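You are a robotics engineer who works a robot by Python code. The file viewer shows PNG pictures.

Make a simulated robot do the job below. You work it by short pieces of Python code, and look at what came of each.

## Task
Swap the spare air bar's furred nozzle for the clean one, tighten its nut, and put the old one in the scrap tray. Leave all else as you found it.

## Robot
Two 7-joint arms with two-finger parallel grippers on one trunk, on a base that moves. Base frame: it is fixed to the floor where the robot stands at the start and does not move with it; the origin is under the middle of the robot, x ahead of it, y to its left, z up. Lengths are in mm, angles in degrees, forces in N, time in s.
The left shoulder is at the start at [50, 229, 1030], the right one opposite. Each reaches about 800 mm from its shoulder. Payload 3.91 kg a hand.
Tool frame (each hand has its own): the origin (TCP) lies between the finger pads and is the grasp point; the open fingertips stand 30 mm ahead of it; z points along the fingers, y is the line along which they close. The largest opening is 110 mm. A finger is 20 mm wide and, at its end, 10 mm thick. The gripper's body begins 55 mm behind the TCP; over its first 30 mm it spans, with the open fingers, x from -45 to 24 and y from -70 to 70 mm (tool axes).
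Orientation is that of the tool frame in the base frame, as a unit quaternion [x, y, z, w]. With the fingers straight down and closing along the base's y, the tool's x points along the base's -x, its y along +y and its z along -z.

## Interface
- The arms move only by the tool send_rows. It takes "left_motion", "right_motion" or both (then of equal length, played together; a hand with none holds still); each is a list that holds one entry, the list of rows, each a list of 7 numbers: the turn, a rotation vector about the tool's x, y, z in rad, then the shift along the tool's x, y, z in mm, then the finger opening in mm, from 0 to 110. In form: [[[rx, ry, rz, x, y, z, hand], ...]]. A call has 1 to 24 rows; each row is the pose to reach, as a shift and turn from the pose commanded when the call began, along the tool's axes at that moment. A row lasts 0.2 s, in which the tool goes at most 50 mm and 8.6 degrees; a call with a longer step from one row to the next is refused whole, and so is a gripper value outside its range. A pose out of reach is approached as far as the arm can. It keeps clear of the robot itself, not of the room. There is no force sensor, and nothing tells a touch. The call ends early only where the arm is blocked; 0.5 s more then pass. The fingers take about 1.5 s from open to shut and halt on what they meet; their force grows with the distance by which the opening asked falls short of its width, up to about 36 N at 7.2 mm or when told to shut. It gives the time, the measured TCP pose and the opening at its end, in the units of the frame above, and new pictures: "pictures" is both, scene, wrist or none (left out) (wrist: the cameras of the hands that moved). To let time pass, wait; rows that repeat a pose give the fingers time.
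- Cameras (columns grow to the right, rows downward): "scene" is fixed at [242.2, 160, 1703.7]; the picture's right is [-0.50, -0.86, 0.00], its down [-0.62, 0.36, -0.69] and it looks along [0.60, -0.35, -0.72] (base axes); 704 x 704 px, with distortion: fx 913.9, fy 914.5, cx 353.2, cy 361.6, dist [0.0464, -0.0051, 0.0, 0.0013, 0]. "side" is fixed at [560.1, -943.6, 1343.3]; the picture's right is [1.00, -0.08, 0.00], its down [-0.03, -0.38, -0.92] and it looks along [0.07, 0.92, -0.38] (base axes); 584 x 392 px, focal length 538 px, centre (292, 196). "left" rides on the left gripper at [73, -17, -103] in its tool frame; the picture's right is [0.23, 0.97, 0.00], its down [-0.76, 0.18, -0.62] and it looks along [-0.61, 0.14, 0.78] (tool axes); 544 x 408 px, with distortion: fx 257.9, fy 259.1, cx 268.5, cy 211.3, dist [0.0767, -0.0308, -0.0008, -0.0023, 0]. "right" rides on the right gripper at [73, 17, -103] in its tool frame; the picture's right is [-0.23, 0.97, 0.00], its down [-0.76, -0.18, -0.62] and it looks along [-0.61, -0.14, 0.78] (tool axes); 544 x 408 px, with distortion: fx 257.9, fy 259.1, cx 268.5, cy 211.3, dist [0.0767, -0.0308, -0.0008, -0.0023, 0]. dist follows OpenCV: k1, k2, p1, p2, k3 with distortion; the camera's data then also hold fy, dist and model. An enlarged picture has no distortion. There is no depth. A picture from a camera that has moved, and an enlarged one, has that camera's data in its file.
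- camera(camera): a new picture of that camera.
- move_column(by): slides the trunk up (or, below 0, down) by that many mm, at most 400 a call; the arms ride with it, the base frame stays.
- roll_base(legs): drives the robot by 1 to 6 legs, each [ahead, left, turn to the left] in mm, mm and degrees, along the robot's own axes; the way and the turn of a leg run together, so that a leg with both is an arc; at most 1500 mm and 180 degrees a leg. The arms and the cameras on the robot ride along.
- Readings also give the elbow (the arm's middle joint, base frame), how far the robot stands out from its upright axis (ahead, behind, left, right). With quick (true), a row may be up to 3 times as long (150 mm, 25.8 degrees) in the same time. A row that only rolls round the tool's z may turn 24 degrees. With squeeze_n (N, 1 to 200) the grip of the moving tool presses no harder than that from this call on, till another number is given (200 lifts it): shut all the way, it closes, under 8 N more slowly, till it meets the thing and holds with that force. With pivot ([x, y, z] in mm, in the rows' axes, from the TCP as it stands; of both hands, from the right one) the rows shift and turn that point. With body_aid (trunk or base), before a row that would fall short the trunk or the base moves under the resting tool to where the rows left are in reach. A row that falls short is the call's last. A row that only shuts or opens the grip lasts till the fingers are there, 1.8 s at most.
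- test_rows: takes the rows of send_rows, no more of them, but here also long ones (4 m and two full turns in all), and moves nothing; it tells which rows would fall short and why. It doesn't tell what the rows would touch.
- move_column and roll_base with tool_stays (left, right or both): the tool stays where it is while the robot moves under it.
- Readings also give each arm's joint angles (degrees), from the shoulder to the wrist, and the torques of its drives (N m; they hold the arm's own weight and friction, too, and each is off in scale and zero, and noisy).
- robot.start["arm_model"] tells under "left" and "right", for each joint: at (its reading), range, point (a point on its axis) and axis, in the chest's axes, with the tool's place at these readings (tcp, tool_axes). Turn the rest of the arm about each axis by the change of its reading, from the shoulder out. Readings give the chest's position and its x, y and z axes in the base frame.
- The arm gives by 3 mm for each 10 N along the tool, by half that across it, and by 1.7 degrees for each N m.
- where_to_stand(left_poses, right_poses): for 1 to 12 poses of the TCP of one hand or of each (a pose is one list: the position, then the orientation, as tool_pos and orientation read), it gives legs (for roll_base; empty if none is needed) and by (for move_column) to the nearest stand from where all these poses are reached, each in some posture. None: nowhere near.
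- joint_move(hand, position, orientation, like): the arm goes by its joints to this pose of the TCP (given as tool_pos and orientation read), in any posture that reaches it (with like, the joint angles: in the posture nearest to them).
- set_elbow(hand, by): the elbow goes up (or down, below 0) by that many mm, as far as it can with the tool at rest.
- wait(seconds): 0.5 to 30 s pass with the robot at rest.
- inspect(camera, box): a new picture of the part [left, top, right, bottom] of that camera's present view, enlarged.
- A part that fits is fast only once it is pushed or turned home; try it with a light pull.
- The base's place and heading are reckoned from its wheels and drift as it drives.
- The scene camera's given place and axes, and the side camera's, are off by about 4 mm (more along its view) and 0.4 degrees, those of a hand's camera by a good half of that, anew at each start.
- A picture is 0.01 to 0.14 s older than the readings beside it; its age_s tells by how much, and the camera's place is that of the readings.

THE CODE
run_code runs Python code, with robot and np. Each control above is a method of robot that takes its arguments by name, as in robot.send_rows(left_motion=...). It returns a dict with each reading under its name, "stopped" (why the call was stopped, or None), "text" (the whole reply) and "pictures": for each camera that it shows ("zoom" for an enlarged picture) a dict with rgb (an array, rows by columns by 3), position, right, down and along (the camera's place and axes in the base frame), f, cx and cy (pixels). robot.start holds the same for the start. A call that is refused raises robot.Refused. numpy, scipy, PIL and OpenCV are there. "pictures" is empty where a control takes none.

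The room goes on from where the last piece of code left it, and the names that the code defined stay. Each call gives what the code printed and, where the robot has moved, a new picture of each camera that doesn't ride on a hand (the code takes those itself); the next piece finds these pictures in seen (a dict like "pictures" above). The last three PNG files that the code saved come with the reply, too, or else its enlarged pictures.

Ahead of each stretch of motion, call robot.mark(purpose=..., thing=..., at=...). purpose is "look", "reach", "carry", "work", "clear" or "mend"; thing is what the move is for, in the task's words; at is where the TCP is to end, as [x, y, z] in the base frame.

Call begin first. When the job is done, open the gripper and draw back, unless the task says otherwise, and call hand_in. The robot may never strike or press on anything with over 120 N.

Request:
begin()

```text
The code runs in /workdir/runs/start0.
time: 0.0
left_tool_pos: [351.7, 2.1, 1155.1]
left_orientation: [0.001, 1.0, -0.001, -0.001]
left_opening: 110.0
left_joint angles: [123.9, 10.3, -72.8, 80.5, -57.5, 115.2, -97.1]
left_joint torques: [11.11, 1.98, 5.09, -1.86, 0.09, -0.06, -0.18]
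left_elbow: [304.3, 266.7, 1206.9]
right_tool_pos: [351.7, -328.9, 1165.5]
right_orientation: [0.0, 1.0, 0.0, 0.0]
right_opening: 110.1
right_joint angles: [-7.3, 133.7, 36.8, 91.5, -43.1, 108.0, -152.9]
right_joint torques: [6.51, 6.47, 4.02, -4.13, -0.03, -0.02, 0.01]
right_elbow: [93.5, -445.7, 1248.9]
trunk travel left (down, up): [-250.0, 253.0]
robot x, y, heading: [-0.8, 2.5, -0.1]
stands out: [397.0, 295.0, 332.0, 518.0]
chest position: [-0.4, 0.4, 1029.2]
chest axes: [[1.0, 0.0, 0.0], [0.0, 1.0, 0.0], [0.0, 0.0, 1.0]]
at 0 s; pictures: scene, side
```

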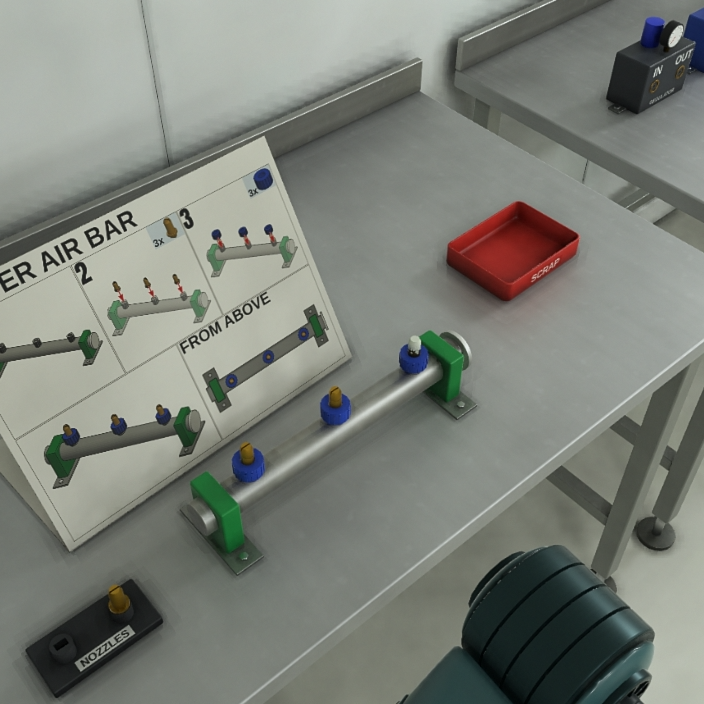

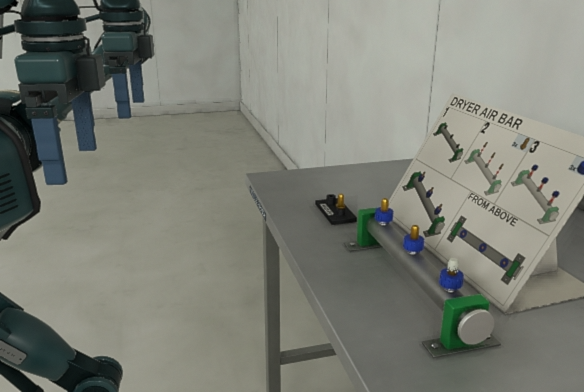

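```python
print(robot.start.keys())
from PIL import Image
import json
print({k:v for k,v in robot.start.items() if k not in ('pictures','text')})
def save(p,name):
    Image.fromarray(p['rgb']).save(name)
Z={}
for n,b in dict(a=[370,310,490,430],b=[10,560,170,704],c=[0,120,360,560]).items():
    r=robot.inspect(camera='scene',box=b)
    Z[n]=r['pictures']['zoom']
    print({k:v for k,v in Z[n].items() if k!='rgb'},Z[n]['rgb'].shape)
    save(Z[n],n+'.png')
```

```text
dict_keys(['stopped', 'text', 'time', 'left_tool_pos', 'left_orientation', 'left_opening', 'left_joint angles', 'left_joint torques', 'left_elbow', 'right_tool_pos', 'right_orientation', 'right_opening', 'right_joint angles', 'right_joint torques', 'right_elbow', 'trunk travel left (down, up)', 'robot x, y, heading', 'stands out', 'chest position', 'chest axes', 'pictures', 'arm_model'])
{'stopped': None, 'time': 0.0, 'left_tool_pos': [351.7, 2.1, 1155.1], 'left_orientation': [0.001, 1.0, -0.001, -0.001], 'left_opening': 110.0, 'left_joint angles': [123.9, 10.3, -72.8, 80.5, -57.5, 115.2, -97.1], 'left_joint torques': [11.11, 1.98, 5.09, -1.86, 0.09, -0.06, -0.18], 'left_elbow': [304.3, 266.7, 1206.9], 'right_tool_pos': [351.7, -328.9, 1165.5], 'right_orientation': [0.0, 1.0, 0.0, 0.0], 'right_opening': 110.1, 'right_joint angles': [-7.3, 133.7, 36.8, 91.5, -43.1, 108.0, -152.9], 'right_joint torques': [6.51, 6.47, 4.02, -4.13, -0.03, -0.02, 0.01], 'right_elbow': [93.5, -445.7, 1248.9], 'trunk travel left (down, up)': [-250.0, 253.0], 'robot x, y, heading': [-0.8, 2.5, -0.1], 'stands out': [397.0, 295.0, 332.0, 518.0], 'chest position': [-0.4, 0.4, 1029.2], 'chest axes': [[1.0, 0.0, 0.0], [0.0, 1.0, 0.0], [0.0, 0.0, 1.0]], 'arm_model': {'left': {'at': [123.94, 10.28, -72.83, 80.52, -57.48, 115.16, -97.09],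 'range': [[-66.0, 170.0], [-23.0, 147.0], [-147.0, 147.0], [2.0, 144.0], [-164.0, 164.0], [-115.0, 115.0], [-172.0, 172.0]], 'point': [[50.0, 164.6, 0.0], [50.0, 229.0, 0.0], [125.9, 245.6, 51.1], [302.6, 265.5, 177.1], [329.5, 186.0, 227.7], [352.2, 2.8, 314.6], [352.2, 2.8, 259.6]], 'axis': [[0.0, -1.0, 0.0], [-0.5584, 0.0, 0.8296], [-0.8163, -0.1785, -0.5494], [0.5772, -0.2905, -0.7632], [-0.1114, 0.8978, -0.426], [0.9924, 0.1229, -0.0006], [0.0005, 0.001, 1.0]], 'slides': [False, False, False, False, False, False, False], 'tcp': [352.1, 2.6, 124.6], 'tool_axes': [[-1.0, 0.0005, 0.0005], [0.0005, 1.0, -0.001], [-0.0005, -0.001, -1.0]]}, 'right': {'at': [-7.32, 133.72, 36.85, 91.54, -43.14, 108.01, -152.85], 'range': [[-66.0, 170.0], [-23.0, 147.0], [-147.0, 147.0], [2.0, 144.0], [-164.0, 164.0], [-115.0, 115.0], [-172.0, 172.0]], 'point': [[50.0, -164.6, 0.0], [50.0, -229.0, 0.0], [58.2, -296.2, 63.7], [94.3, -444.8, 219.1], [177.7, -417.4, 262.6], [350.4, -328.9, 325.7], [350.4, -328.9, 270.7]], 'axis': [[0.0, -1.0, 0.0], [-0.9918, 0.0, 0.1275], [0.0881, -0.7228, 0.6855], [-0.521, 0.5531, 0.6501], [0.8463, 0.4337, 0.3094], [-0.456, 0.89, -0.0001], [0.0003, 0.0, -1.0]], 'slides': [False, False, False, False, False, False, False], 'tcp': [350.4, -328.9, 135.7], 'tool_axes': [[-1.0, 0.0004, -0.0003], [0.0004, 1.0, 0.0], [0.0003, 0.0, -1.0]]}}}
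{'position': array([ 242.2,  160. , 1703.7]), 'right': array([-0.5024, -0.8646,  0.    ]), 'down': array([-0.6236,  0.3624, -0.6927]), 'along': array([ 0.5989, -0.348 , -0.7212]), 'f': 5365.5, 'cx': -98.3, 'cy': 302.7, 'age_s': 0.035} (704, 704, 3)
{'position': array([ 242.2,  160. , 1703.7]), 'right': array([-0.5024, -0.8646,  0.    ]), 'down': array([-0.6236,  0.3624, -0.6927]), 'along': array([ 0.5989, -0.348 , -0.7212]), 'f': 4051.0, 'cx': 1510.8, 'cy': -837.1, 'age_s': 0.035} (704, 704, 3)
{'position': array([ 242.2,  160. , 1703.7]), 'right': array([-0.5024, -0.8646,  0.    ]), 'down': array([-0.6236,  0.3624, -0.6927]), 'along': array([ 0.5989, -0.348 , -0.7212]), 'f': 1467.4, 'cx': 577.3, 'cy': 386.3, 'age_s': 0.035} (704, 704, 3)
at 0 s; pictures: a.png, b.png, c.png
```

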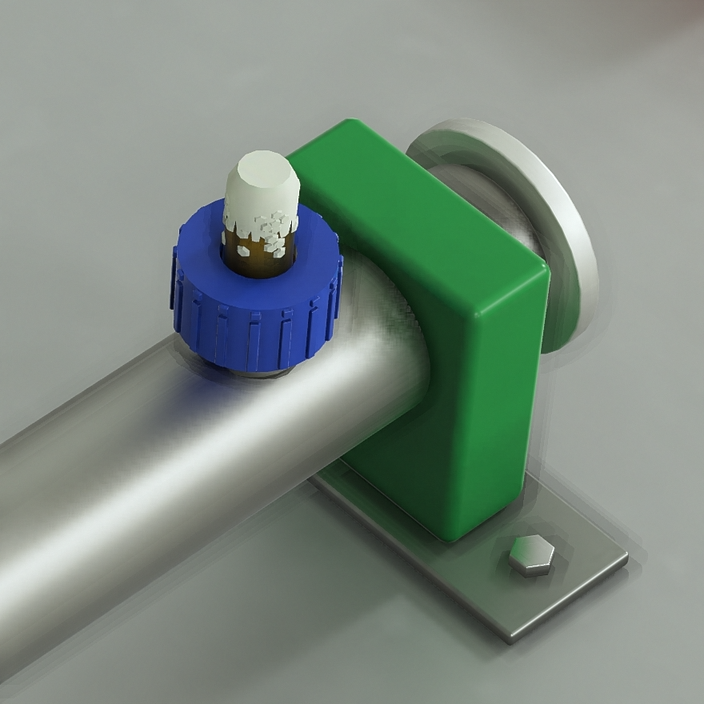

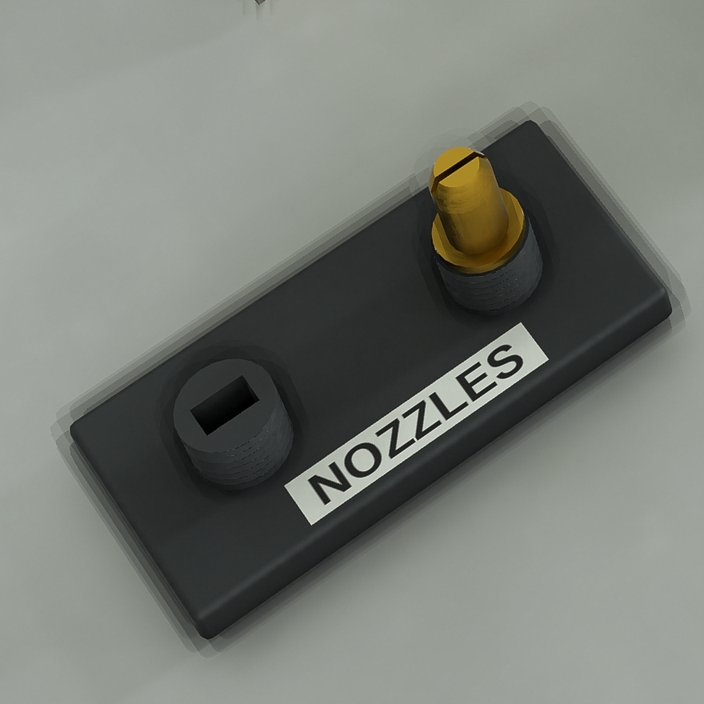

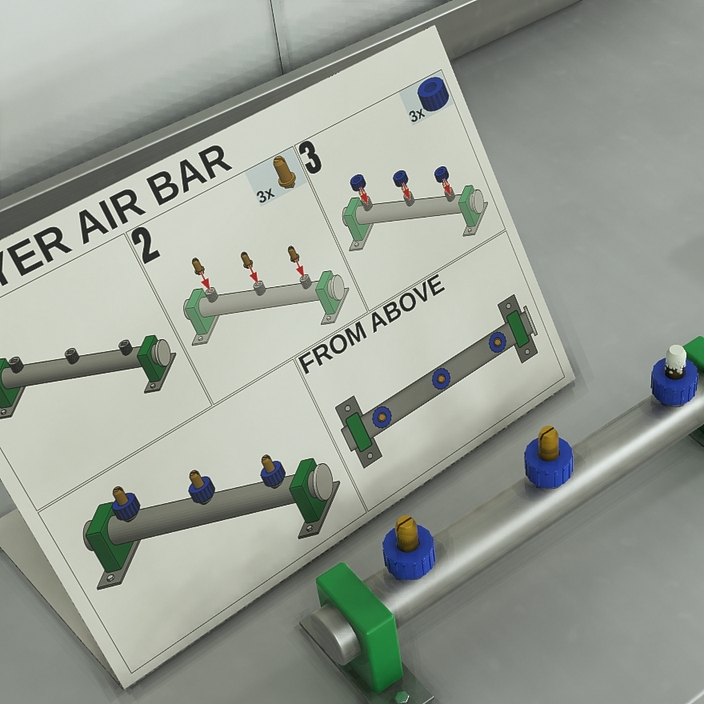

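```python
for n,b in dict(d=[95,200,225,330],e=[190,290,340,440],f=[220,375,360,515]).items():
    r=robot.inspect(camera='scene',box=b)
    Z[n]=r['pictures']['zoom']
    print({k:v for k,v in Z[n].items() if k!='rgb'},Z[n]['rgb'].shape)
    save(Z[n],n+'.png')
```

```text
{'position': array([ 242.2,  160. , 1703.7]), 'right': array([-0.5024, -0.8646,  0.    ]), 'down': array([-0.6236,  0.3624, -0.6927]), 'along': array([ 0.5989, -0.348 , -0.7212]), 'f': 4959.8, 'cx': 1398.1, 'cy': 874.7, 'age_s': 0.035} (704, 704, 3)
{'position': array([ 242.2,  160. , 1703.7]), 'right': array([-0.5024, -0.8646,  0.    ]), 'down': array([-0.6236,  0.3624, -0.6927]), 'along': array([ 0.5989, -0.348 , -0.7212]), 'f': 4294.2, 'cx': 766.1, 'cy': 336.0, 'age_s': 0.035} (704, 704, 3)
{'position': array([ 242.2,  160. , 1703.7]), 'right': array([-0.5024, -0.8646,  0.    ]), 'down': array([-0.6236,  0.3624, -0.6927]), 'along': array([ 0.5989, -0.348 , -0.7212]), 'f': 4597.7, 'cx': 669.7, 'cy': -66.9, 'age_s': 0.035} (704, 704, 3)
at 0 s; pictures: d.png, e.png, f.png
```

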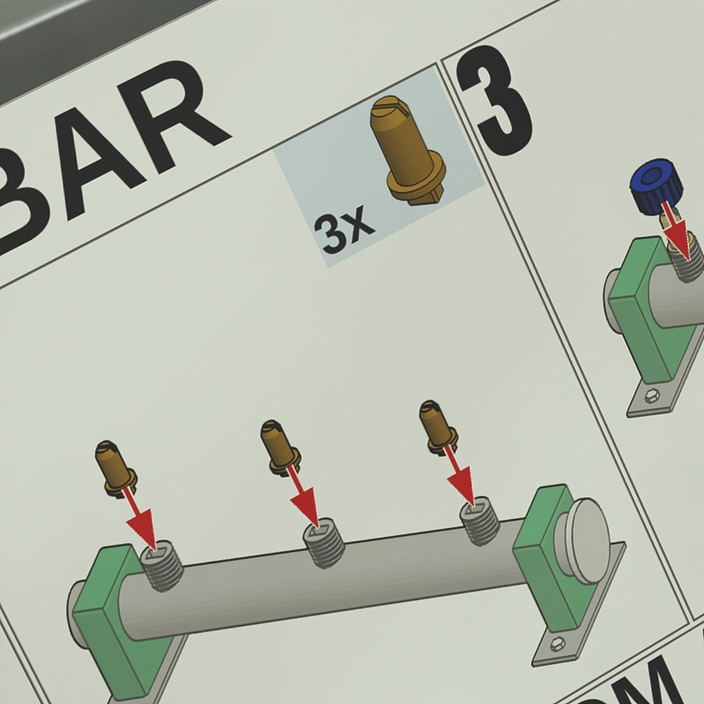

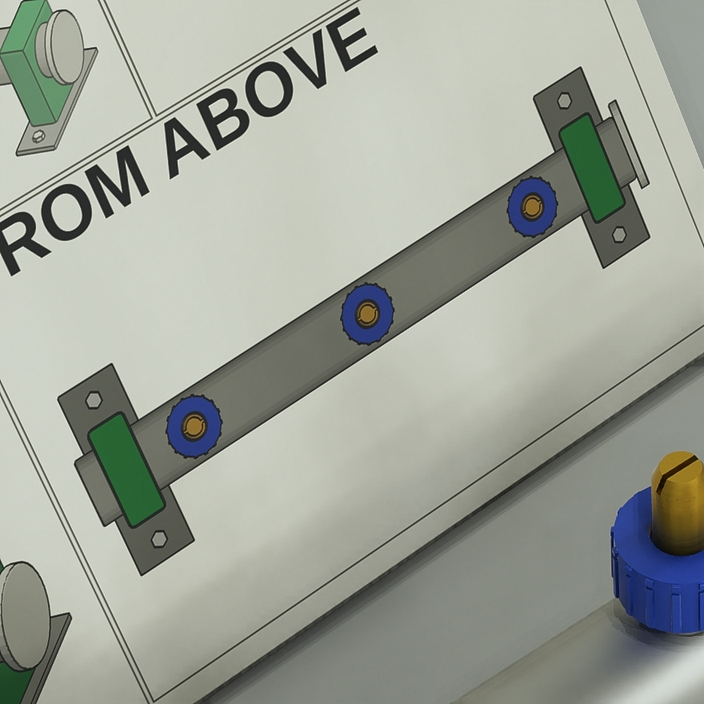

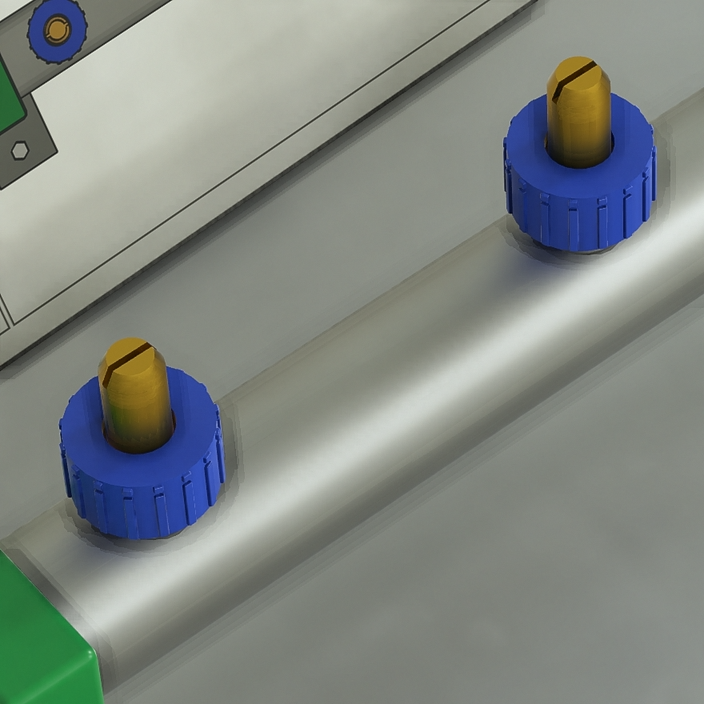

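```python
for n,b in dict(g=[405,245,515,365],h=[305,175,405,255],i=[390,85,584,310]).items():
    r=robot.inspect(camera='side',box=b)
    Z[n]=r['pictures']['zoom']
    print({k:v for k,v in Z[n].items() if k!='rgb'},Z[n]['rgb'].shape)
    save(Z[n],n+'.png')
```

```text
{'position': array([ 560.1, -943.6, 1343.3]), 'right': array([ 0.997, -0.077,  0.   ]), 'down': array([-0.0293, -0.379 , -0.9249]), 'along': array([ 0.0712,  0.9222, -0.3802]), 'f': 1759.1, 'cx': -256.8, 'cy': -160.1, 'age_s': 0.038} (392, 584, 3)
{'position': array([ 560.1, -943.6, 1343.3]), 'right': array([ 0.997, -0.077,  0.   ]), 'down': array([-0.0293, -0.379 , -0.9249]), 'along': array([ 0.0712,  0.9222, -0.3802]), 'f': 2638.7, 'cx': -16.7, 'cy': 102.9, 'age_s': 0.038} (392, 584, 3)
{'position': array([ 560.1, -943.6, 1343.3]), 'right': array([ 0.997, -0.077,  0.   ]), 'down': array([-0.0293, -0.379 , -0.9249]), 'along': array([ 0.0712,  0.9222, -0.3802]), 'f': 938.2, 'cx': 75.3, 'cy': 193.4, 'age_s': 0.038} (392, 584, 3)
at 0 s; pictures: g.png, h.png, i.png
```

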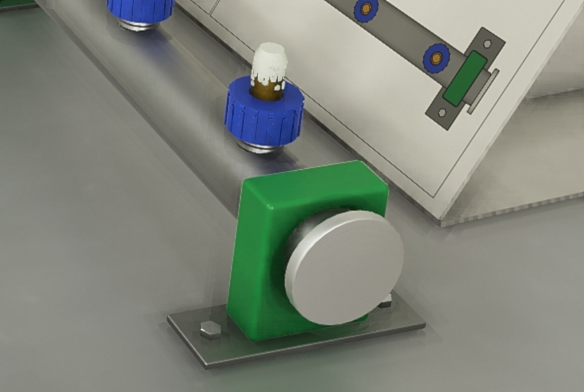

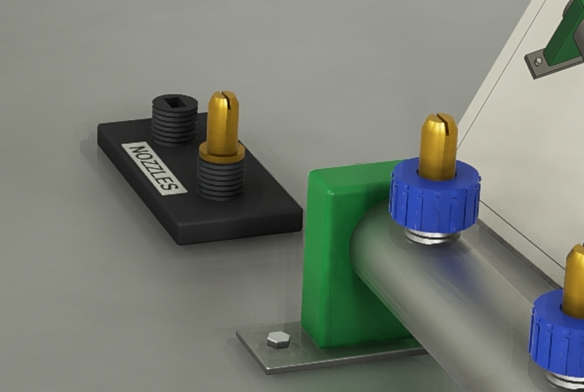

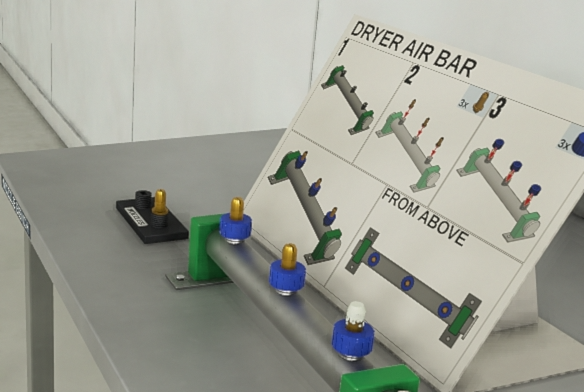

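```python
import cv2
from scipy.spatial.transform import Rotation as Rot
np.set_printoptions(precision=2,suppress=True,linewidth=160)
def ray(p,u,v):
    if 'dist' in p and p['dist'] is not None and np.any(np.array(p['dist'])!=0):
        K=np.array([[p['f'],0,p['cx']],[0,p.get('fy',p['f']),p['cy']],[0,0,1.]])
        x,y=cv2.undistortPoints(np.array([[[u,v]]],float),K,np.array(p['dist'],float))[0,0]
    else:
        x=(u-p['cx'])/p['f'];y=(v-p['cy'])/p.get('fy',p['f'])
    d=np.array(p['along'])+x*np.array(p['right'])+y*np.array(p['down'])
    return np.array(p['position'],float),d/np.linalg.norm(d)
def proj(p,X):
    X=np.atleast_2d(np.array(X,float))-np.array(p['position'])
    C=np.stack([X@np.array(p['right']),X@np.array(p['down']),X@np.array(p['along'])],1)
    K=np.array([[p['f'],0,p['cx']],[0,p.get('fy',p['f']),p['cy']],[0,0,1.]])
    d=np.array(p['dist'],float) if p.get('dist') is not None else np.zeros(5)
    return cv2.projectPoints(C,np.zeros(3),np.zeros(3),K,d)[0][:,0]
def tri(*obs):
    A=np.zeros((3,3));b=np.zeros(3);rs=[]
    for p,u,v in obs:
        o,d=ray(p,u,v);M=np.eye(3)-np.outer(d,d);A+=M;b+=M@o;rs.append((o,M))
    X=np.linalg.solve(A,b)
    return X,[round(float(np.linalg.norm(M@(X-o))),2) for o,M in rs]
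def onz(p,u,v,z):
    o,d=ray(p,u,v);return o+d*(z-o[2])/d[2]
print('furred',tri((Z['a'],265,169),(Z['g'],270,47)))
print('mid',tri((Z['f'],577,71),(Z['i'],290,245)))
print('left',tri((Z['f'],130,354),(Z['h'],439,117)))
print('clean',tri((Z['b'],458,165),(Z['h'],224,94)))
print('empty',tri((Z['b'],224,404),(Z['h'],174,101)))
print('bolt',tri((Z['a'],532,550),(Z['g'],210,326)))
print('plate corner',tri((Z['a'],627,555),(Z['g'],207,362)))
print('plate corner',tri((Z['a'],511,636),(Z['g'],167,316)))
print('green corner',tri((Z['a'],547,267),(Z['g'],272,206)))
print('green corner',tri((Z['a'],349,120),(Z['g'],388,186)))
print('holder corner',tri((Z['b'],671,303),(Z['h'],180,226)))
print('holder corner',tri((Z['b'],531,121),(Z['h'],301,210)))
print('nut top',tri((Z['a'],258,253),(Z['g'],266,94)))
S0=robot.start['pictures']; print({k:v for k,v in S0['scene'].items() if k!='rgb'})
print('card corner',tri((S0['scene'],351,357),(S0['side'],505,313)))
print('card corner',tri((S0['scene'],71,551),(S0['side'],388,212)))
```

```text
furred (array([ 848.68, -276.05,  963.24]), [3.13, 3.13])
mid (array([ 827.35, -158.52,  962.57]), [3.53, 3.53])
left (array([805.12, -41.11, 962.35]), [3.77, 3.77])
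clean (array([753.21, 129.64, 903.84]), [3.76, 3.76])
empty (array([741.14, 193.01, 875.09]), [4.1, 4.1])
bolt (array([ 815.58, -327.83,  853.8 ]), [2.86, 2.86])
plate corner (array([ 807.89, -346.87,  849.7 ]), [2.24, 2.24])
plate corner (array([ 801.35, -313.27,  848.91]), [3.0, 3.0])
green corner (array([ 832.3 , -335.89,  920.45]), [2.4, 2.4])
green corner (array([ 887.82, -324.5 ,  920.38]), [2.83, 2.83])
holder corner (array([729.02,  97.94, 853.89]), [2.2, 2.2])
holder corner (array([786.3 , 108.89, 855.77]), [4.05, 4.05])
nut top (array([ 849.45, -276.26,  939.2 ]), [2.97, 2.97])
{'position': array([ 242.2,  160. , 1703.7]), 'right': array([-0.5 , -0.86,  0.  ]), 'down': array([-0.62,  0.36, -0.69]), 'along': array([ 0.6 , -0.35, -0.72]), 'f': 913.9, 'cx': 353.2, 'cy': 361.6, 'fy': 914.5, 'dist': array([ 0.05, -0.01,  0.  ,  0.  ,  0.  ]), 'model': 'radial', 'age_s': 0.035}
card corner (array([ 954.99, -252.67,  849.7 ]), [3.83, 3.83])
card corner (array([863.1 , 152.38, 845.29]), [0.03, 0.03])
at 0 s; pictures: none, as the robot has not moved
```

```python
sc=S0['scene'];sd=S0['side']
F0=np.array([848.7,-276.0]); a=np.radians(10.5)
nb=np.array([np.cos(a),np.sin(a)]);tb=np.array([-np.sin(a),np.cos(a)])
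def nt(X): 
    d=np.array(X[:2])-F0; return np.array([d@nb,d@tb])
for uv in [(243,700),(450,540),(703,338),(421,92),(703,253)]:
    X=onz(sc,*uv,845);print('table',X,nt(X))
for uv in [(247,174),(365,390)]:
    X=onz(sd,*uv,845);print('table side',X,nt(X))
r=robot.inspect(camera='scene',box=[435,170,595,330]);Z['tray']=r['pictures']['zoom'];save(Z['tray'],'tray.png')
for uv in [(447,246),(520,202),(579,235),(508,283)]:
    X=onz(sc,*uv,872);print('tray rim',X,nt(X))
for uv in [(508,300),(577,251),(448,262)]:
    X=onz(sc,*uv,845);print('tray foot',X,nt(X))
print('card top',tri((sc,265,136),(sd,600,118)))
print('leg foot',onz(sc,604,580,0),onz(sc,655,533,0))
r=robot.inspect(camera='side',box=[0,0,300,392]);save(r['pictures']['zoom'],'rob.png')
r=robot.camera(camera='right');save(r['pictures']['right'],'r.png');print({k:v for k,v in r['pictures']['right'].items() if k!='rgb'})
```

```text
table [620.5   62.31 845.  ] [-162.72  374.23]
table [ 668.05 -209.94  845.  ] [-165.58   97.87]
table [ 759.92 -676.84  845.  ] [-160.35 -377.95]
table [1477.3  -699.11  845.  ] [ 540.96 -530.58]
table [ 888.93 -804.96  845.  ] [ -56.84 -527.43]
table side [544.21 430.33 845.  ] [-170.67  749.99]
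table side [ 696.86 -402.12  845.  ] [-172.28  -96.34]
tray rim [1063.89 -472.95  872.  ] [ 175.69 -232.87]
tray rim [1095.09 -626.72  872.  ] [ 178.35 -389.75]
tray rim [ 988.3  -651.57  872.  ] [  68.82 -394.72]
tray rim [ 955.39 -500.02  872.  ] [  64.08 -239.72]
tray foot [ 949.79 -499.95  845.  ] [  58.58 -238.62]
tray foot [ 984.79 -651.15  845.  ] [  65.45 -393.67]
tray foot [1059.47 -474.15  845.  ] [ 171.13 -233.24]
card top (array([1067.86, -204.33, 1143.18]), [6.23, 6.23])
leg foot [ 846.48 -797.3    -0.  ] [ 880.05 -970.05    0.  ]
{'position': array([ 278.2, -312.7, 1269. ]), 'right': array([ 0.23,  0.97, -0.  ]), 'down': array([ 0.76, -0.18,  0.62]), 'along': array([ 0.61, -0.14, -0.78]), 'f': 257.9, 'cx': 268.5, 'cy': 211.3, 'fy': 259.1, 'dist': array([ 0.08, -0.03, -0.  , -0.  ,  0.  ]), 'model': 'radial', 'age_s': 0.038}
at 0 s; pictures: tray.png, rob.png, r.png
```

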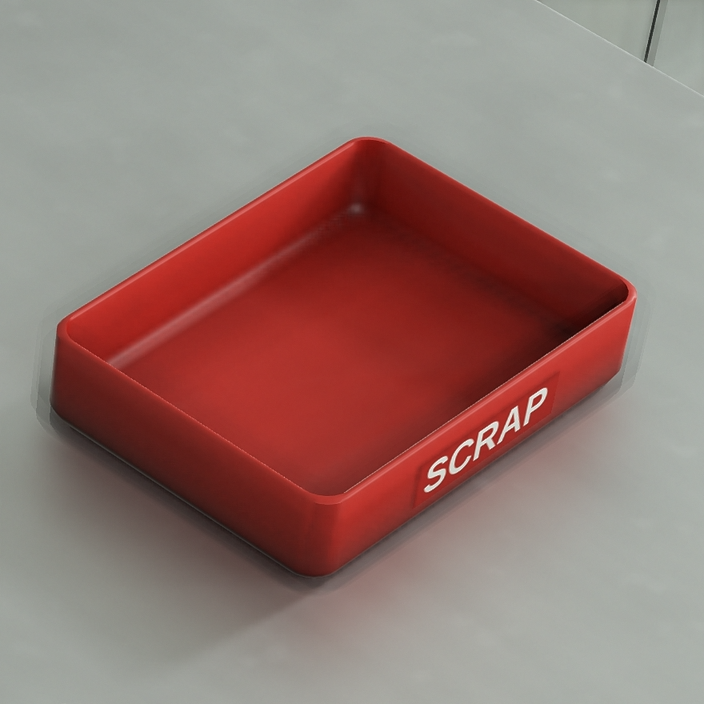

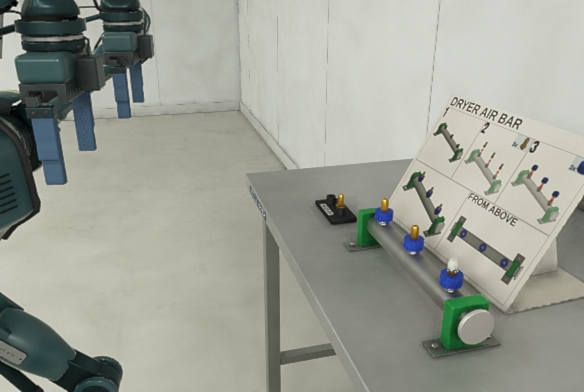

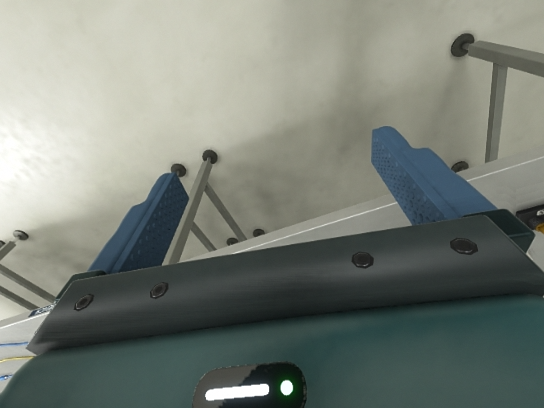

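```python
from scipy.optimize import least_squares
AM=robot.start['arm_model']
def fk(side,q,full=False):
    m=AM[side];R=np.eye(3);t=np.zeros(3);pts=[]
    for i in range(7):
        p=np.array(m['point'][i]);ax=np.array(m['axis'][i]);ax=ax/np.linalg.norm(ax)
        pts.append(R@p+t)
        Ri=Rot.from_rotvec(ax*np.radians(q[i]-m['at'][i])).as_matrix()
        t=R@(p-Ri@p)+t;R=R@Ri
    P=R@np.array(m['tcp'])+t;T=R@np.array(m['tool_axes']).T
    return (P,T,np.array(pts)) if full else (P,T)
def Rdown(yaw):
    return Rot.from_euler('z',yaw,degrees=True).as_matrix()@np.diag([-1.,1,-1])
def ik(side,P,T,q0,w=0.02,free7=True):
    rg=np.array(AM[side]['range']);lo=rg[:,0].copy();hi=rg[:,1].copy()
    if free7: lo[6]=-720;hi[6]=720
    q0=np.clip(np.array(q0,float),lo+.01,hi-.01)
    def f(q):
        p,t=fk(side,q);return np.r_[p-P,Rot.from_matrix(t@T.T).as_rotvec()*300,w*(q-q0)[:6]]
    s=least_squares(f,q0,bounds=(lo,hi));return s.x,np.linalg.norm(s.fun[:6])
def W(n,t,z): return np.r_[F0+n*nb+t*tb,z]
for uv in [(122,378),(100,358),(40,205),(30,100)]:
    o,d=ray(sd,*uv);print('robot part',o+d*(0-o[1])/d[1], o+d*(-100-o[1])/d[1])
def evalstand(n,t,hd,cz,targets):
    c=W(n,t,cz);Rb=Rot.from_euler('z',10.5+hd,degrees=True).as_matrix()
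    for name,side,P,yaw in targets:
        q=np.array(AM[side]['at']);P0,T0=fk(side,q)
        Pl=Rb.T@(P-c);Tl=Rb.T@Rdown(yaw)
        for s in np.linspace(0.2,1,5):
            q,e=ik(side,P0+(Pl-P0)*s,Rdown((yaw-10.5-hd)*s),q)
        print(name,side,q.round(0),round(e,1),'elbow',fk(side,q,True)[2][3].round(0))
tB=[('nut','right',W(0,0,953),10.5),('old','left',W(0,0,972),10.5),('tray','left',W(100,-280,900),10.5),('clean','left',W(-20,416,912),10.5)]
tF=[('nut','right',W(0,0,953),10.5),('old','left',W(0,0,972),10.5),('tray','right',W(120,-313,900),10.5),('clean','left',W(-20,416,912),10.5)]
print('B');evalstand(-450,-170,0,1080,tB)
print('F');evalstand(-480,20,0,1080,tF)
q_=lambda yaw:list(Rot.from_matrix(Rdown(yaw)).as_quat())
print(robot.where_to_stand(left_poses=[list(P)+q_(y) for _,s,P,y in tB if s=='left'],right_poses=[list(P)+q_(y) for _,s,P,y in tB if s=='right'])['text'])
print(robot.where_to_stand(left_poses=[list(P)+q_(y) for _,s,P,y in tF if s=='left'],right_poses=[list(P)+q_(y) for _,s,P,y in tF if s=='right'])['text'])
```

```text
robot part [267.89   0.   544.54] [ 298.85 -100.    629.19]
robot part [229.14   0.   599.79] [ 264.22 -100.    678.58]
robot part [167.7    0.   951.09] [ 209.28 -100.    992.66]
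robot part [ 184.72    0.   1145.51] [ 224.5  -100.   1166.47]
B
nut right [ -66.  147.   77.  115.  -73.   61. -101.] 233.6 elbow [ 299. -382.  106.]
old left [ 100.   42.  -88.  103.  -81.   97. -119.] 0.0 elbow [290. 421.  43.]
tray left [  93.  -22.  -97.   25.  -82.   89. -133.] 0.0 elbow [330.  95.  12.]
clean left [  95.   78.  -92.   70.  -90.   93. -187.] 0.0 elbow [136. 528.   6.]
F
nut right [ -66.  147.   73.  104.  -72.   73. -113.] 90.0 elbow [ 299. -382.  105.]
old left [ 101.    8.  -91.   77.  -79.   93. -111.] 0.0 elbow [354. 252.  61.]
tray right [ -66.  147.   41.   61.  -54.   71. -167.] 13.3 elbow [ 300. -387.   95.]
clean left [  94.   68.  -91.   95.  -88.   92. -154.] 0.0 elbow [182. 510.   9.]
legs: [[525.0, -450.0, 0.0]]
by: 100.0
legs: [[525.0, -300.0, 0.0]]
by: 100.0
at 0 s; pictures: scene, side
```

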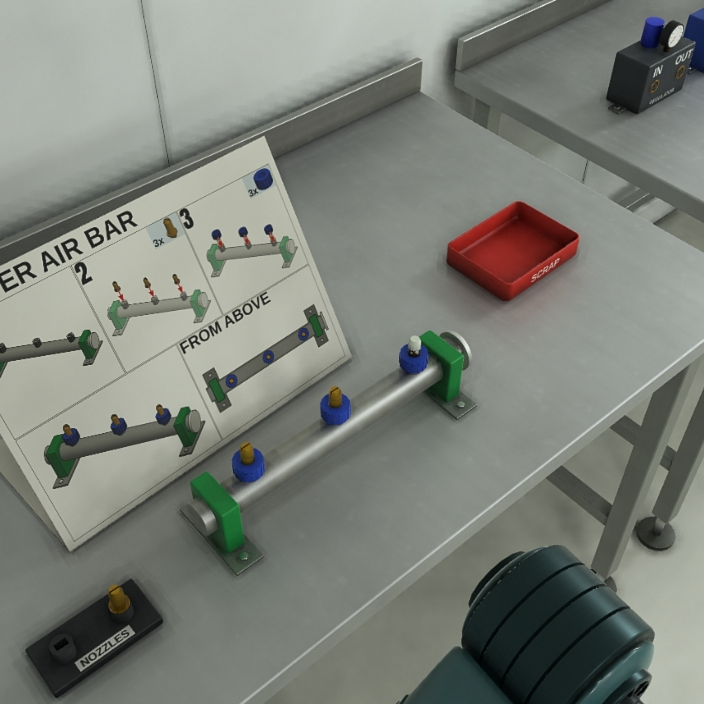

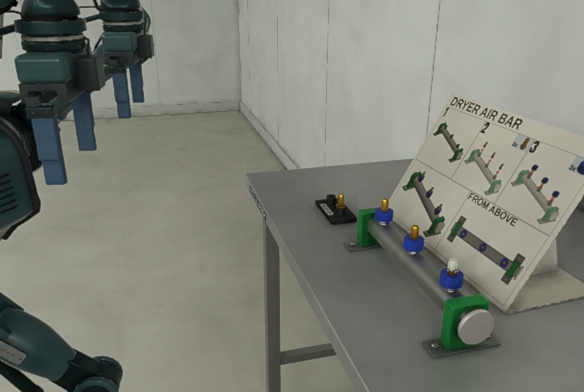

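```python
def cam(c,box=None):
    if box is None:
        r=robot.camera(camera=c);p=r['pictures'][c]
    else:
        r=robot.inspect(camera=c,box=[int(round(b)) for b in box]);p=r['pictures']['zoom']
    p=dict(p)
    for s in ('left','right'):
        if s+'_tool_pos' in r:
            p[s]=(np.array(r[s+'_tool_pos']),Rot.from_quat(r[s+'_orientation']).as_matrix(),r[s+'_opening'])
    return p
Z['rf1']=cam('right',[110,150,230,240]);Z['rf2']=cam('right',[340,110,460,200])
Z['lfull']=cam('left')
print(Z['rf1'].keys(), Z['rf1']['rgb'].shape,Z['rf1']['f'])
save(Z['rf1'],'rf1.png');save(Z['rf2'],'rf2.png');save(Z['lfull'],'l.png')
print(robot.inspect(camera='right',box=[110,150,230,240])['text'])
```

```text
dict_keys(['position', 'right', 'down', 'along', 'f', 'cx', 'cy', 'age_s', 'rgb']) (410, 544, 3) 1185.7
4.60 times; it has an f, cx and cy of its own
at 0 s; pictures: rf1.png, rf2.png, l.png
```

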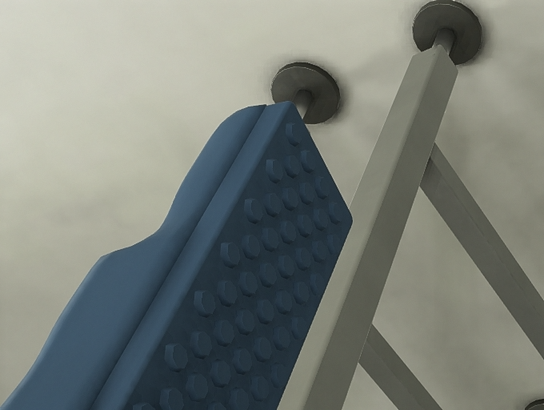

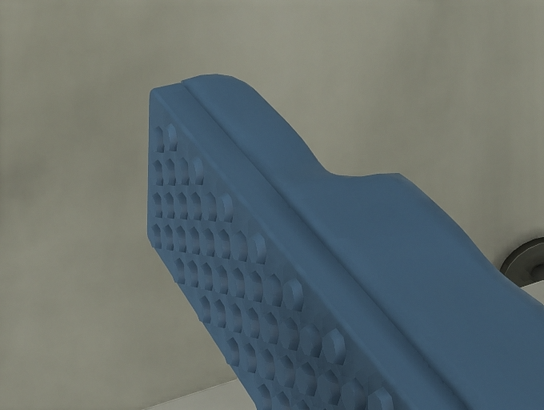

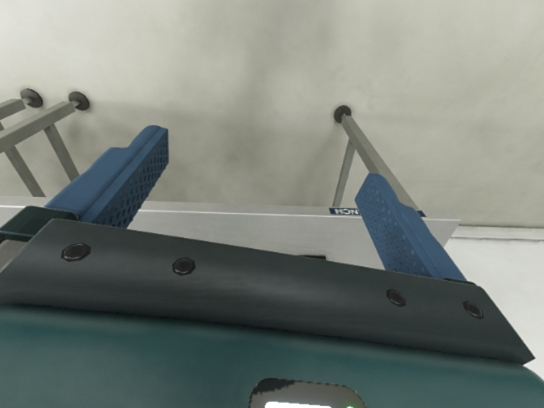

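```python
POSE={s:(np.array(robot.start[s+'_tool_pos']),Rot.from_quat(robot.start[s+'_orientation']).as_matrix()) for s in ('left','right')}
def toolcam(p,pose):
    P,T=pose;q=dict(p)
    q['position']=T.T@(np.array(p['position'])-P)
    for k in ('right','down','along'): q[k]=T.T@np.array(p[k])
    return q
def ony(p,u,v,y):
    o,d=ray(p,u,v);return o+d*(y-o[1])/d[1]
c1=toolcam(Z['rf1'],POSE['right']);c2=toolcam(Z['rf2'],POSE['right'])
print(c1['position'],np.round([c1['right'],c1['down'],c1['along']],4).tolist())
for uv in [(291,101),(353,221)]: print(onz(c1,*uv,30),ony(c1,*uv,-55))
for uv in [(151,89),(148,238)]: print(onz(c2,*uv,30),ony(c2,*uv,55))
Z['lf1']=cam('left',[85,110,205,200]);Z['lf2']=cam('left',[315,150,435,240])
save(Z['lf1'],'lf1.png');save(Z['lf2'],'lf2.png')
save(cam('side',[230,160,320,240]),'lab.png')
```

```text
[  73.5   16.2 -103.5] [[-0.2277, 0.9738, 0.0004], [-0.7621, -0.178, -0.6226], [-0.6062, -0.1421, 0.7825]]
[ 10.85 -54.39  30.  ] [ 10.31 -55.    31.16]
[ -8.63 -54.45  30.  ] [ -9.27 -55.    31.04]
[10.58 57.24 30.  ] [14.01 55.   22.72]
[-8.91 57.12 30.  ] [-4.64 55.   23.08]
at 0 s; pictures: lf1.png, lf2.png, lab.png
```

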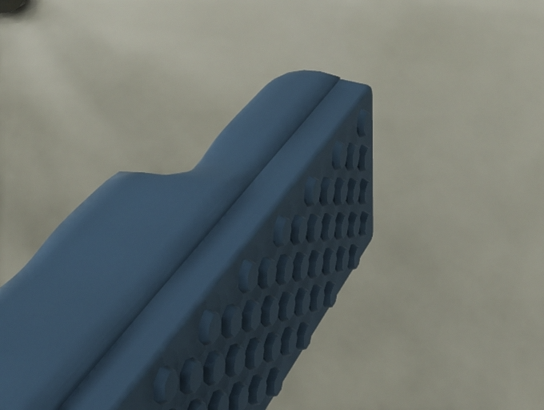

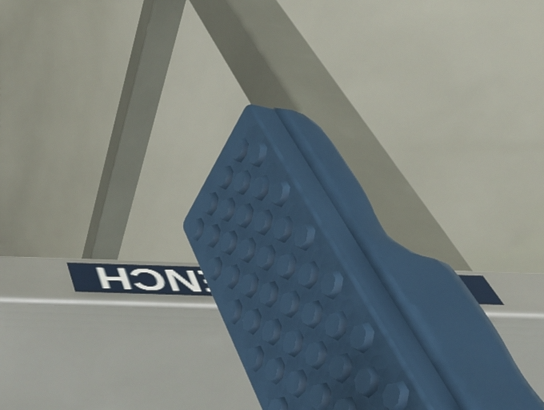

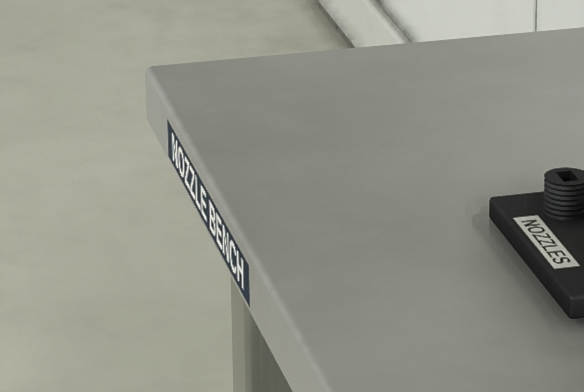

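```python
c1=toolcam(Z['lf1'],POSE['left']);c2=toolcam(Z['lf2'],POSE['left'])
print(c1['position'],np.round([c1['right'],c1['down'],c1['along']],4).tolist())
for uv in [(371,86),(373,236)]: print(onz(c1,*uv,30))
for uv in [(250,104),(183,225)]: print(onz(c2,*uv,30))
def post(n,t,hd,cz,side,P,yaw,q0):
    c=W(n,t,cz);Rb=Rot.from_euler('z',10.5+hd,degrees=True).as_matrix()
    q,e=ik(side,Rb.T@(P-c),Rb.T@Rdown(yaw),q0)
    return q.round(0),round(e,1),fk(side,q,True)[2][3].round(0)
for cz in (1030,1130):
  print(cz)
  for q0 in ([90,45,80,90,80,90,100],[90,45,80,90,-100,-90,-80],[70,30,60,90,60,90,100],[70,60,60,90,-60,90,-100]):
    print(post(-440,20,0,cz,'right',W(0,0,953),10.5,q0))
  print('L',post(-440,20,0,cz,'left',W(0,0,972),10.5,[100,40,-85,90,-80,95,-120]))
  print('L',post(-440,20,0,cz,'left',W(-20,416,912),10.5,[100,40,-85,90,-80,95,-120]))
```

```text
[  73.17  -16.85 -103.82] [[0.2275, 0.9738, -0.0018], [-0.7612, 0.1766, -0.624], [-0.6073, 0.1433, 0.7815]]
[ 10.69 -55.73  30.  ]
[ -8.92 -55.57  30.  ]
[10.73 58.94 30.  ]
[-9.15 58.78 30.  ]
1030
(array([105., -23., 147.,   2.,  42., 115., 204.]), np.float64(138.0), array([ 334., -118.,   59.]))
(array([ 105.,  -23.,  147.,    2., -138., -115.,   24.]), np.float64(138.0), array([ 334., -118.,   58.]))
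(array([105., -23., 147.,   2.,  42., 115., 204.]), np.float64(138.0), array([ 334., -118.,   59.]))
(array([  86.,   13.,  -64.,   91.,  -94.,  115., -104.]), np.float64(0.0), array([ 356., -280.,  -12.]))
L (array([ 104.,   10.,  -84.,   84.,  -77.,   99., -104.]), np.float64(0.0), array([349., 261.,  79.]))
L (array([  99.,   74.,  -88.,  103.,  -85.,  100., -151.]), np.float64(0.0), array([153., 522.,  17.]))
1130
(array([ 92., -23., 147.,   2.,  37., 104., 202.]), np.float64(149.1), array([ 340., -118.,   -8.]))
(array([  92.,  -23.,  147.,    2., -143., -104.,   22.]), np.float64(149.1), array([ 340., -118.,   -8.]))
(array([ 92., -23., 147.,   2.,  37., 104., 202.]), np.float64(149.1), array([ 340., -118.,   -8.]))
(array([  68.,   12.,  -60.,   95., -112.,  115., -108.]), np.float64(0.0), array([ 338., -276., -107.]))
L (array([  95.,   11.,  -90.,   89.,  -85.,   91., -102.]), np.float64(0.0), array([357., 269.,  26.]))
L (array([  89.,   75.,  -94.,  104.,  -91.,   85., -151.]), np.float64(0.0), array([149., 523.,  -3.]))
at 0 s; pictures: none, as the robot has not moved
```

```python
for cz in (1030,1130):
  print(cz)
  for P in (W(0,0,953),W(0,0,1060),W(120,-313,890),W(-90,-120,880)):
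    for q0 in ([100,30,-90,90,-80,95,-120],[120,30,-80,90,-60,95,-120]):
      print(post(-440,20,0,cz,'right',P,10.5,q0))
q=np.array(AM['right']['at']);print(fk('right',q))
q,e=ik('right',np.array([440,-20,-77.]),Rdown(0),[100,30,-90,90,-80,95,-120]);print(q,e)
q2,e=ik('right',np.array([440,-20,-77.]),Rdown(20),q);print(q2,e)
q,e=ik('left',np.array([440,-20,-77.]),Rdown(0),[100,30,-90,90,-80,95,-120]);print(q,e)
q2,e=ik('left',np.array([440,-20,-77.]),Rdown(20),q);print(q2,e)
```

```text
1030
(array([ 104.,   17.,  -87.,   91.,  -77.,   97., -105.]), np.float64(0.0), array([ 343., -302.,   72.]))
(array([ 109.,   17.,  -94.,   91.,  -72.,   92., -107.]), np.float64(0.0), array([ 336., -302.,   98.]))
(array([ 114.,   14.,  -82.,   80.,  -69.,  107., -109.]), np.float64(0.0), array([ 329., -283.,  126.]))
(array([ 119.,   14.,  -89.,   80.,  -64.,  103., -111.]), np.float64(0.0), array([ 318., -285.,  146.]))
(array([  98.,   46.,  -94.,   70.,  -85.,   93., -156.]), np.float64(0.0), array([ 279., -437.,   31.]))
(array([ 102.,   45., -102.,   70.,  -81.,   90., -156.]), np.float64(0.0), array([ 278., -436.,   45.]))
(array([ 98.,  45., -90., 125., -82.,  91., -99.]), np.float64(0.0), array([ 282., -433.,   32.]))
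(array([ 104.,   44.,  -97.,  125.,  -80.,   87., -100.]), np.float64(0.0), array([ 279., -432.,   54.]))
1130
(array([  94.,   18.,  -93.,   95.,  -86.,   88., -104.]), np.float64(0.0), array([ 350., -307.,   22.]))
(array([ 100.,   18., -100.,   95.,  -81.,   82., -104.]), np.float64(0.0), array([ 348., -304.,   49.]))
(array([ 104.,   17.,  -86.,   90.,  -76.,   98., -105.]), np.float64(0.0), array([ 343., -301.,   76.]))
(array([ 110.,   17.,  -94.,   90.,  -71.,   92., -107.]), np.float64(0.0), array([ 335., -301.,  102.]))
(array([  88.,   46.,  -97.,   70.,  -88.,   82., -156.]), np.float64(0.0), array([ 281., -437.,   -9.]))
(array([  93.,   45., -104.,   70.,  -84.,   79., -156.]), np.float64(0.0), array([ 283., -435.,    6.]))
(array([  87.,   44., -100.,  125.,  -98.,   82.,  -99.]), np.float64(0.0), array([ 286., -430.,  -14.]))
(array([  93.,   43., -106.,  125.,  -96.,   77.,  -98.]), np.float64(0.0), array([ 290., -427.,    8.]))
(array([ 350.4, -328.9,  135.7]), array([[-1.,  0.,  0.],
       [ 0.,  1.,  0.],
       [-0.,  0., -1.]]))
[ 103.65   17.23  -86.8    90.84  -76.78   96.93 -105.22] 0.001197092711732862
[ 103.65   17.23  -86.8    90.84  -76.78   96.93 -125.22] 3.8745574920515206e-07
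[ 103.66   10.17  -86.79   85.15  -77.     96.62 -103.9 ] 0.00245404307349686
[103.66  10.17 -86.79  85.15 -77.    96.62 -83.89] 1.0247198011799583e-06
at 0 s; pictures: none, as the robot has not moved
```

```python
LAST={}
def upd(r):
    global LAST
    LAST=r
    for s in ('left','right'):
        if s+'_tool_pos' in r:
            POSE[s]=(np.array(r[s+'_tool_pos']),Rot.from_quat(r[s+'_orientation']).as_matrix())
    return r
tgt=W(-440,20,0);d=tgt[:2]-np.array([-0.8,2.5]);th=np.radians(10.6)
c,s=np.cos(th/2-np.radians(.1)),np.sin(th/2-np.radians(.1))
leg=np.array([c*d[0]+s*d[1],-s*d[0]+c*d[1]])/(np.sin(th/2)/(th/2))
print(tgt,leg)
robot.mark(purpose='reach',thing="the furred nozzle's nut",at=[float(v) for v in W(0,0,953)])
r=upd(robot.move_column(by=100));print(r['text'])
r=upd(robot.roll_base(legs=[[float(leg[0]),float(leg[1]),10.6]]));print(r['text'])
```

```text
[ 412.42 -336.52    0.  ] [ 381.34 -375.61]
time: 1.8
left_tool_pos: [352.6, 3.4, 1254.1]
left_orientation: [0.001, 1.0, -0.001, -0.001]
left_opening: 110.0
left_joint angles: [124.1, 10.2, -72.9, 80.3, -57.3, 115.2, -97.2]
left_joint torques: [11.13, 1.68, 5.7, -2.02, 0.17, 0.12, -0.22]
left_elbow: [300.2, 266.3, 1305.7]
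right_tool_pos: [350.2, -329.7, 1265.5]
right_orientation: [0.0, 1.0, 0.0, 0.0]
right_opening: 110.1
right_joint angles: [-7.3, 133.8, 36.9, 91.2, -43.1, 108.2, -153.0]
right_joint torques: [6.55, 7.02, 4.32, -4.41, 0.06, 0.07, -0.02]
right_elbow: [95.8, -446.8, 1349.2]
trunk travel left (down, up): [-350.0, 153.0]
robot x, y, heading: [-0.8, 2.5, -0.1]
stands out: [397.0, 295.0, 332.0, 518.0]
chest position: [0.3, -0.2, 1127.6]
chest axes: [[1.0, 0.0, -0.0001], [0.0, 1.0, 0.0], [0.0001, 0.0, 1.0]]
time: 5.8
left_tool_pos: [751.4, -272.4, 1254.9]
left_orientation: [-0.092, 0.996, -0.001, 0.0]
left_opening: 110.0
left_joint angles: [124.2, 10.2, -72.9, 80.2, -57.3, 115.3, -97.2]
left_joint torques: [10.9, 2.07, 5.04, -1.27, 0.12, -0.08, -0.14]
left_elbow: [655.0, -24.0, 1306.6]
right_tool_pos: [811.0, -597.7, 1265.8]
right_orientation: [-0.092, 0.996, 0.0, 0.001]
right_opening: 110.1
right_joint angles: [-7.3, 133.9, 36.9, 91.1, -43.0, 108.3, -153.0]
right_joint torques: [6.85, 6.48, 3.96, -3.88, -0.07, -0.06, 0.03]
right_elbow: [577.6, -757.6, 1349.0]
trunk travel left (down, up): [-348.0, 155.0]
robot x, y, heading: [405.3, -338.0, 10.5]
stands out: [397.0, 295.0, 332.0, 517.0]
chest position: [406.2, -339.4, 1128.4]
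chest axes: [[0.9831, 0.1831, 0.0001], [-0.1831, 0.9831, -0.0003], [-0.0002, 0.0003, 1.0]]
at 6 s; pictures: scene, side
```

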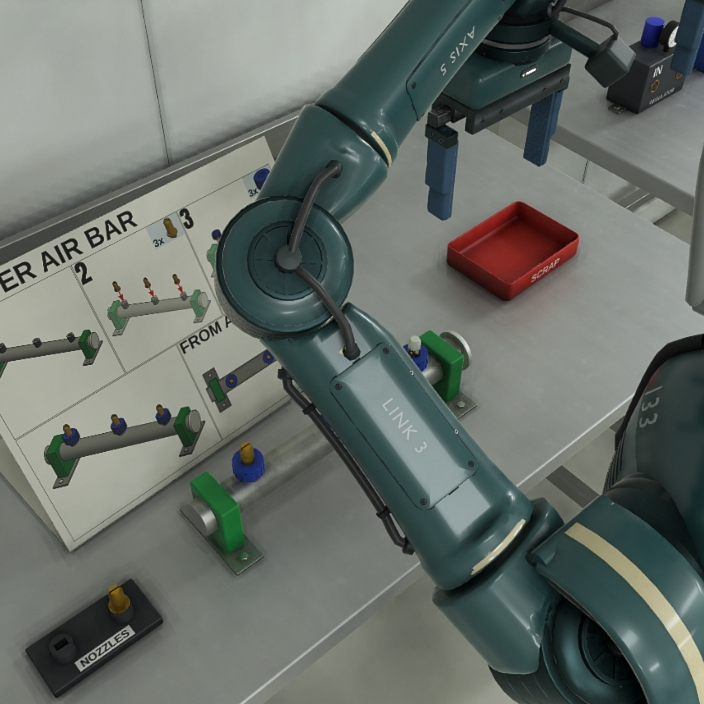

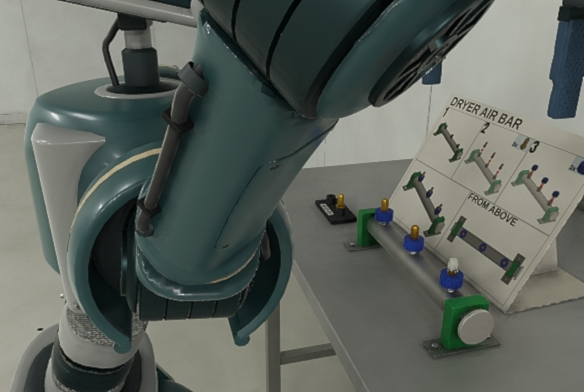

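```python
CAL={'right':np.array([-0.97,-1.38,0.]),'left':np.array([-0.84,-1.6,0.])}
def cam(c,box=None):
    if box is None:
        r=robot.camera(camera=c);p=r['pictures'][c]
    else:
        r=robot.inspect(camera=c,box=[int(round(b)) for b in box]);p=r['pictures']['zoom']
    p=dict(p)
    if c in POSE:
        p['pose']=POSE[c];p['raw']=np.array(p['position']);p['side']=c
        p['position']=p['raw']+POSE[c][1]@CAL[c]
    return p
def look(c,X,w=68):
    p=cam(c);u,v=proj(p,X)[0];h=w*p['rgb'].shape[0]/p['rgb'].shape[1]
    H,Wd=p['rgb'].shape[:2]
    u=np.clip(u,w/2,Wd-w/2);v=np.clip(v,h/2,H-h/2)
    return cam(c,[u-w/2,v-h/2,u+w/2,v+h/2])
Z['l1']=cam('left');save(Z['l1'],'l.png')
print(proj(Z['l1'],[[848.7,-276,963],[827.35,-158.5,963],[753.2,129.6,904]]))
Z['l1z']=look('left',[848.7,-276,950],90);save(Z['l1z'],'lz.png');print(proj(Z['l1z'],[848.7,-276,963]))
Z['r1']=cam('right');save(Z['r1'],'r.png')
```

```text
[[242.35 135.57]
 [313.73 151.93]
 [462.45 159.92]]
[[267.58 221.19]]
at 6 s; pictures: l.png, lz.png, r.png
```

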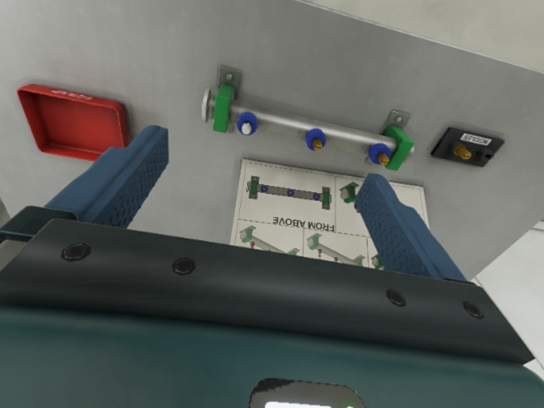

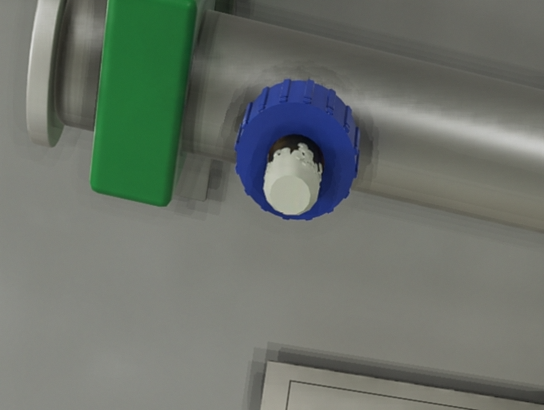

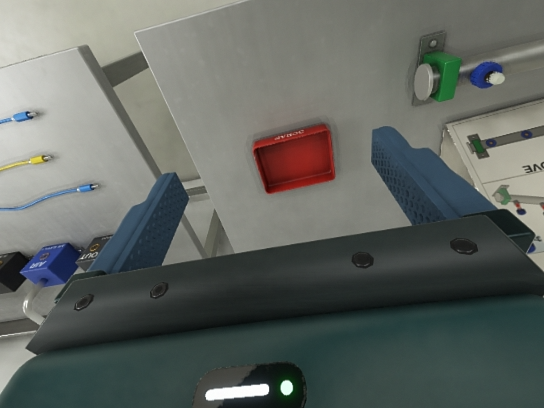

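```python
Z['r1z']=cam('right',[445,42,535,110]);save(Z['r1z'],'rz.png')
Z['l1c']=cam('left',[422,115,512,183]);save(Z['l1c'],'lc.png')
Z['l1m']=cam('left',[300,115,400,190]);save(Z['l1m'],'lm.png')
print(onz(Z['l1z'],290,194,963))
for n,pts in (('l1',[(17,87),(125,103),(131,163),(40,151)]),('r1',[(252,139),(329,123),(335,179),(266,194)])):
    print([onz(Z[n],*p,875).round(0) for p in pts])
```

```text
[ 839.45 -273.17  963.  ]
[array([ 963., -641.,  875.]), array([ 915., -477.,  875.]), array([1034., -457.,  875.]), array([1078., -617.,  875.])]
[array([ 946., -638.,  875.]), array([ 922., -488.,  875.]), array([1047., -462.,  875.]), array([1080., -617.,  875.])]
at 6 s; pictures: rz.png, lc.png, lm.png
```

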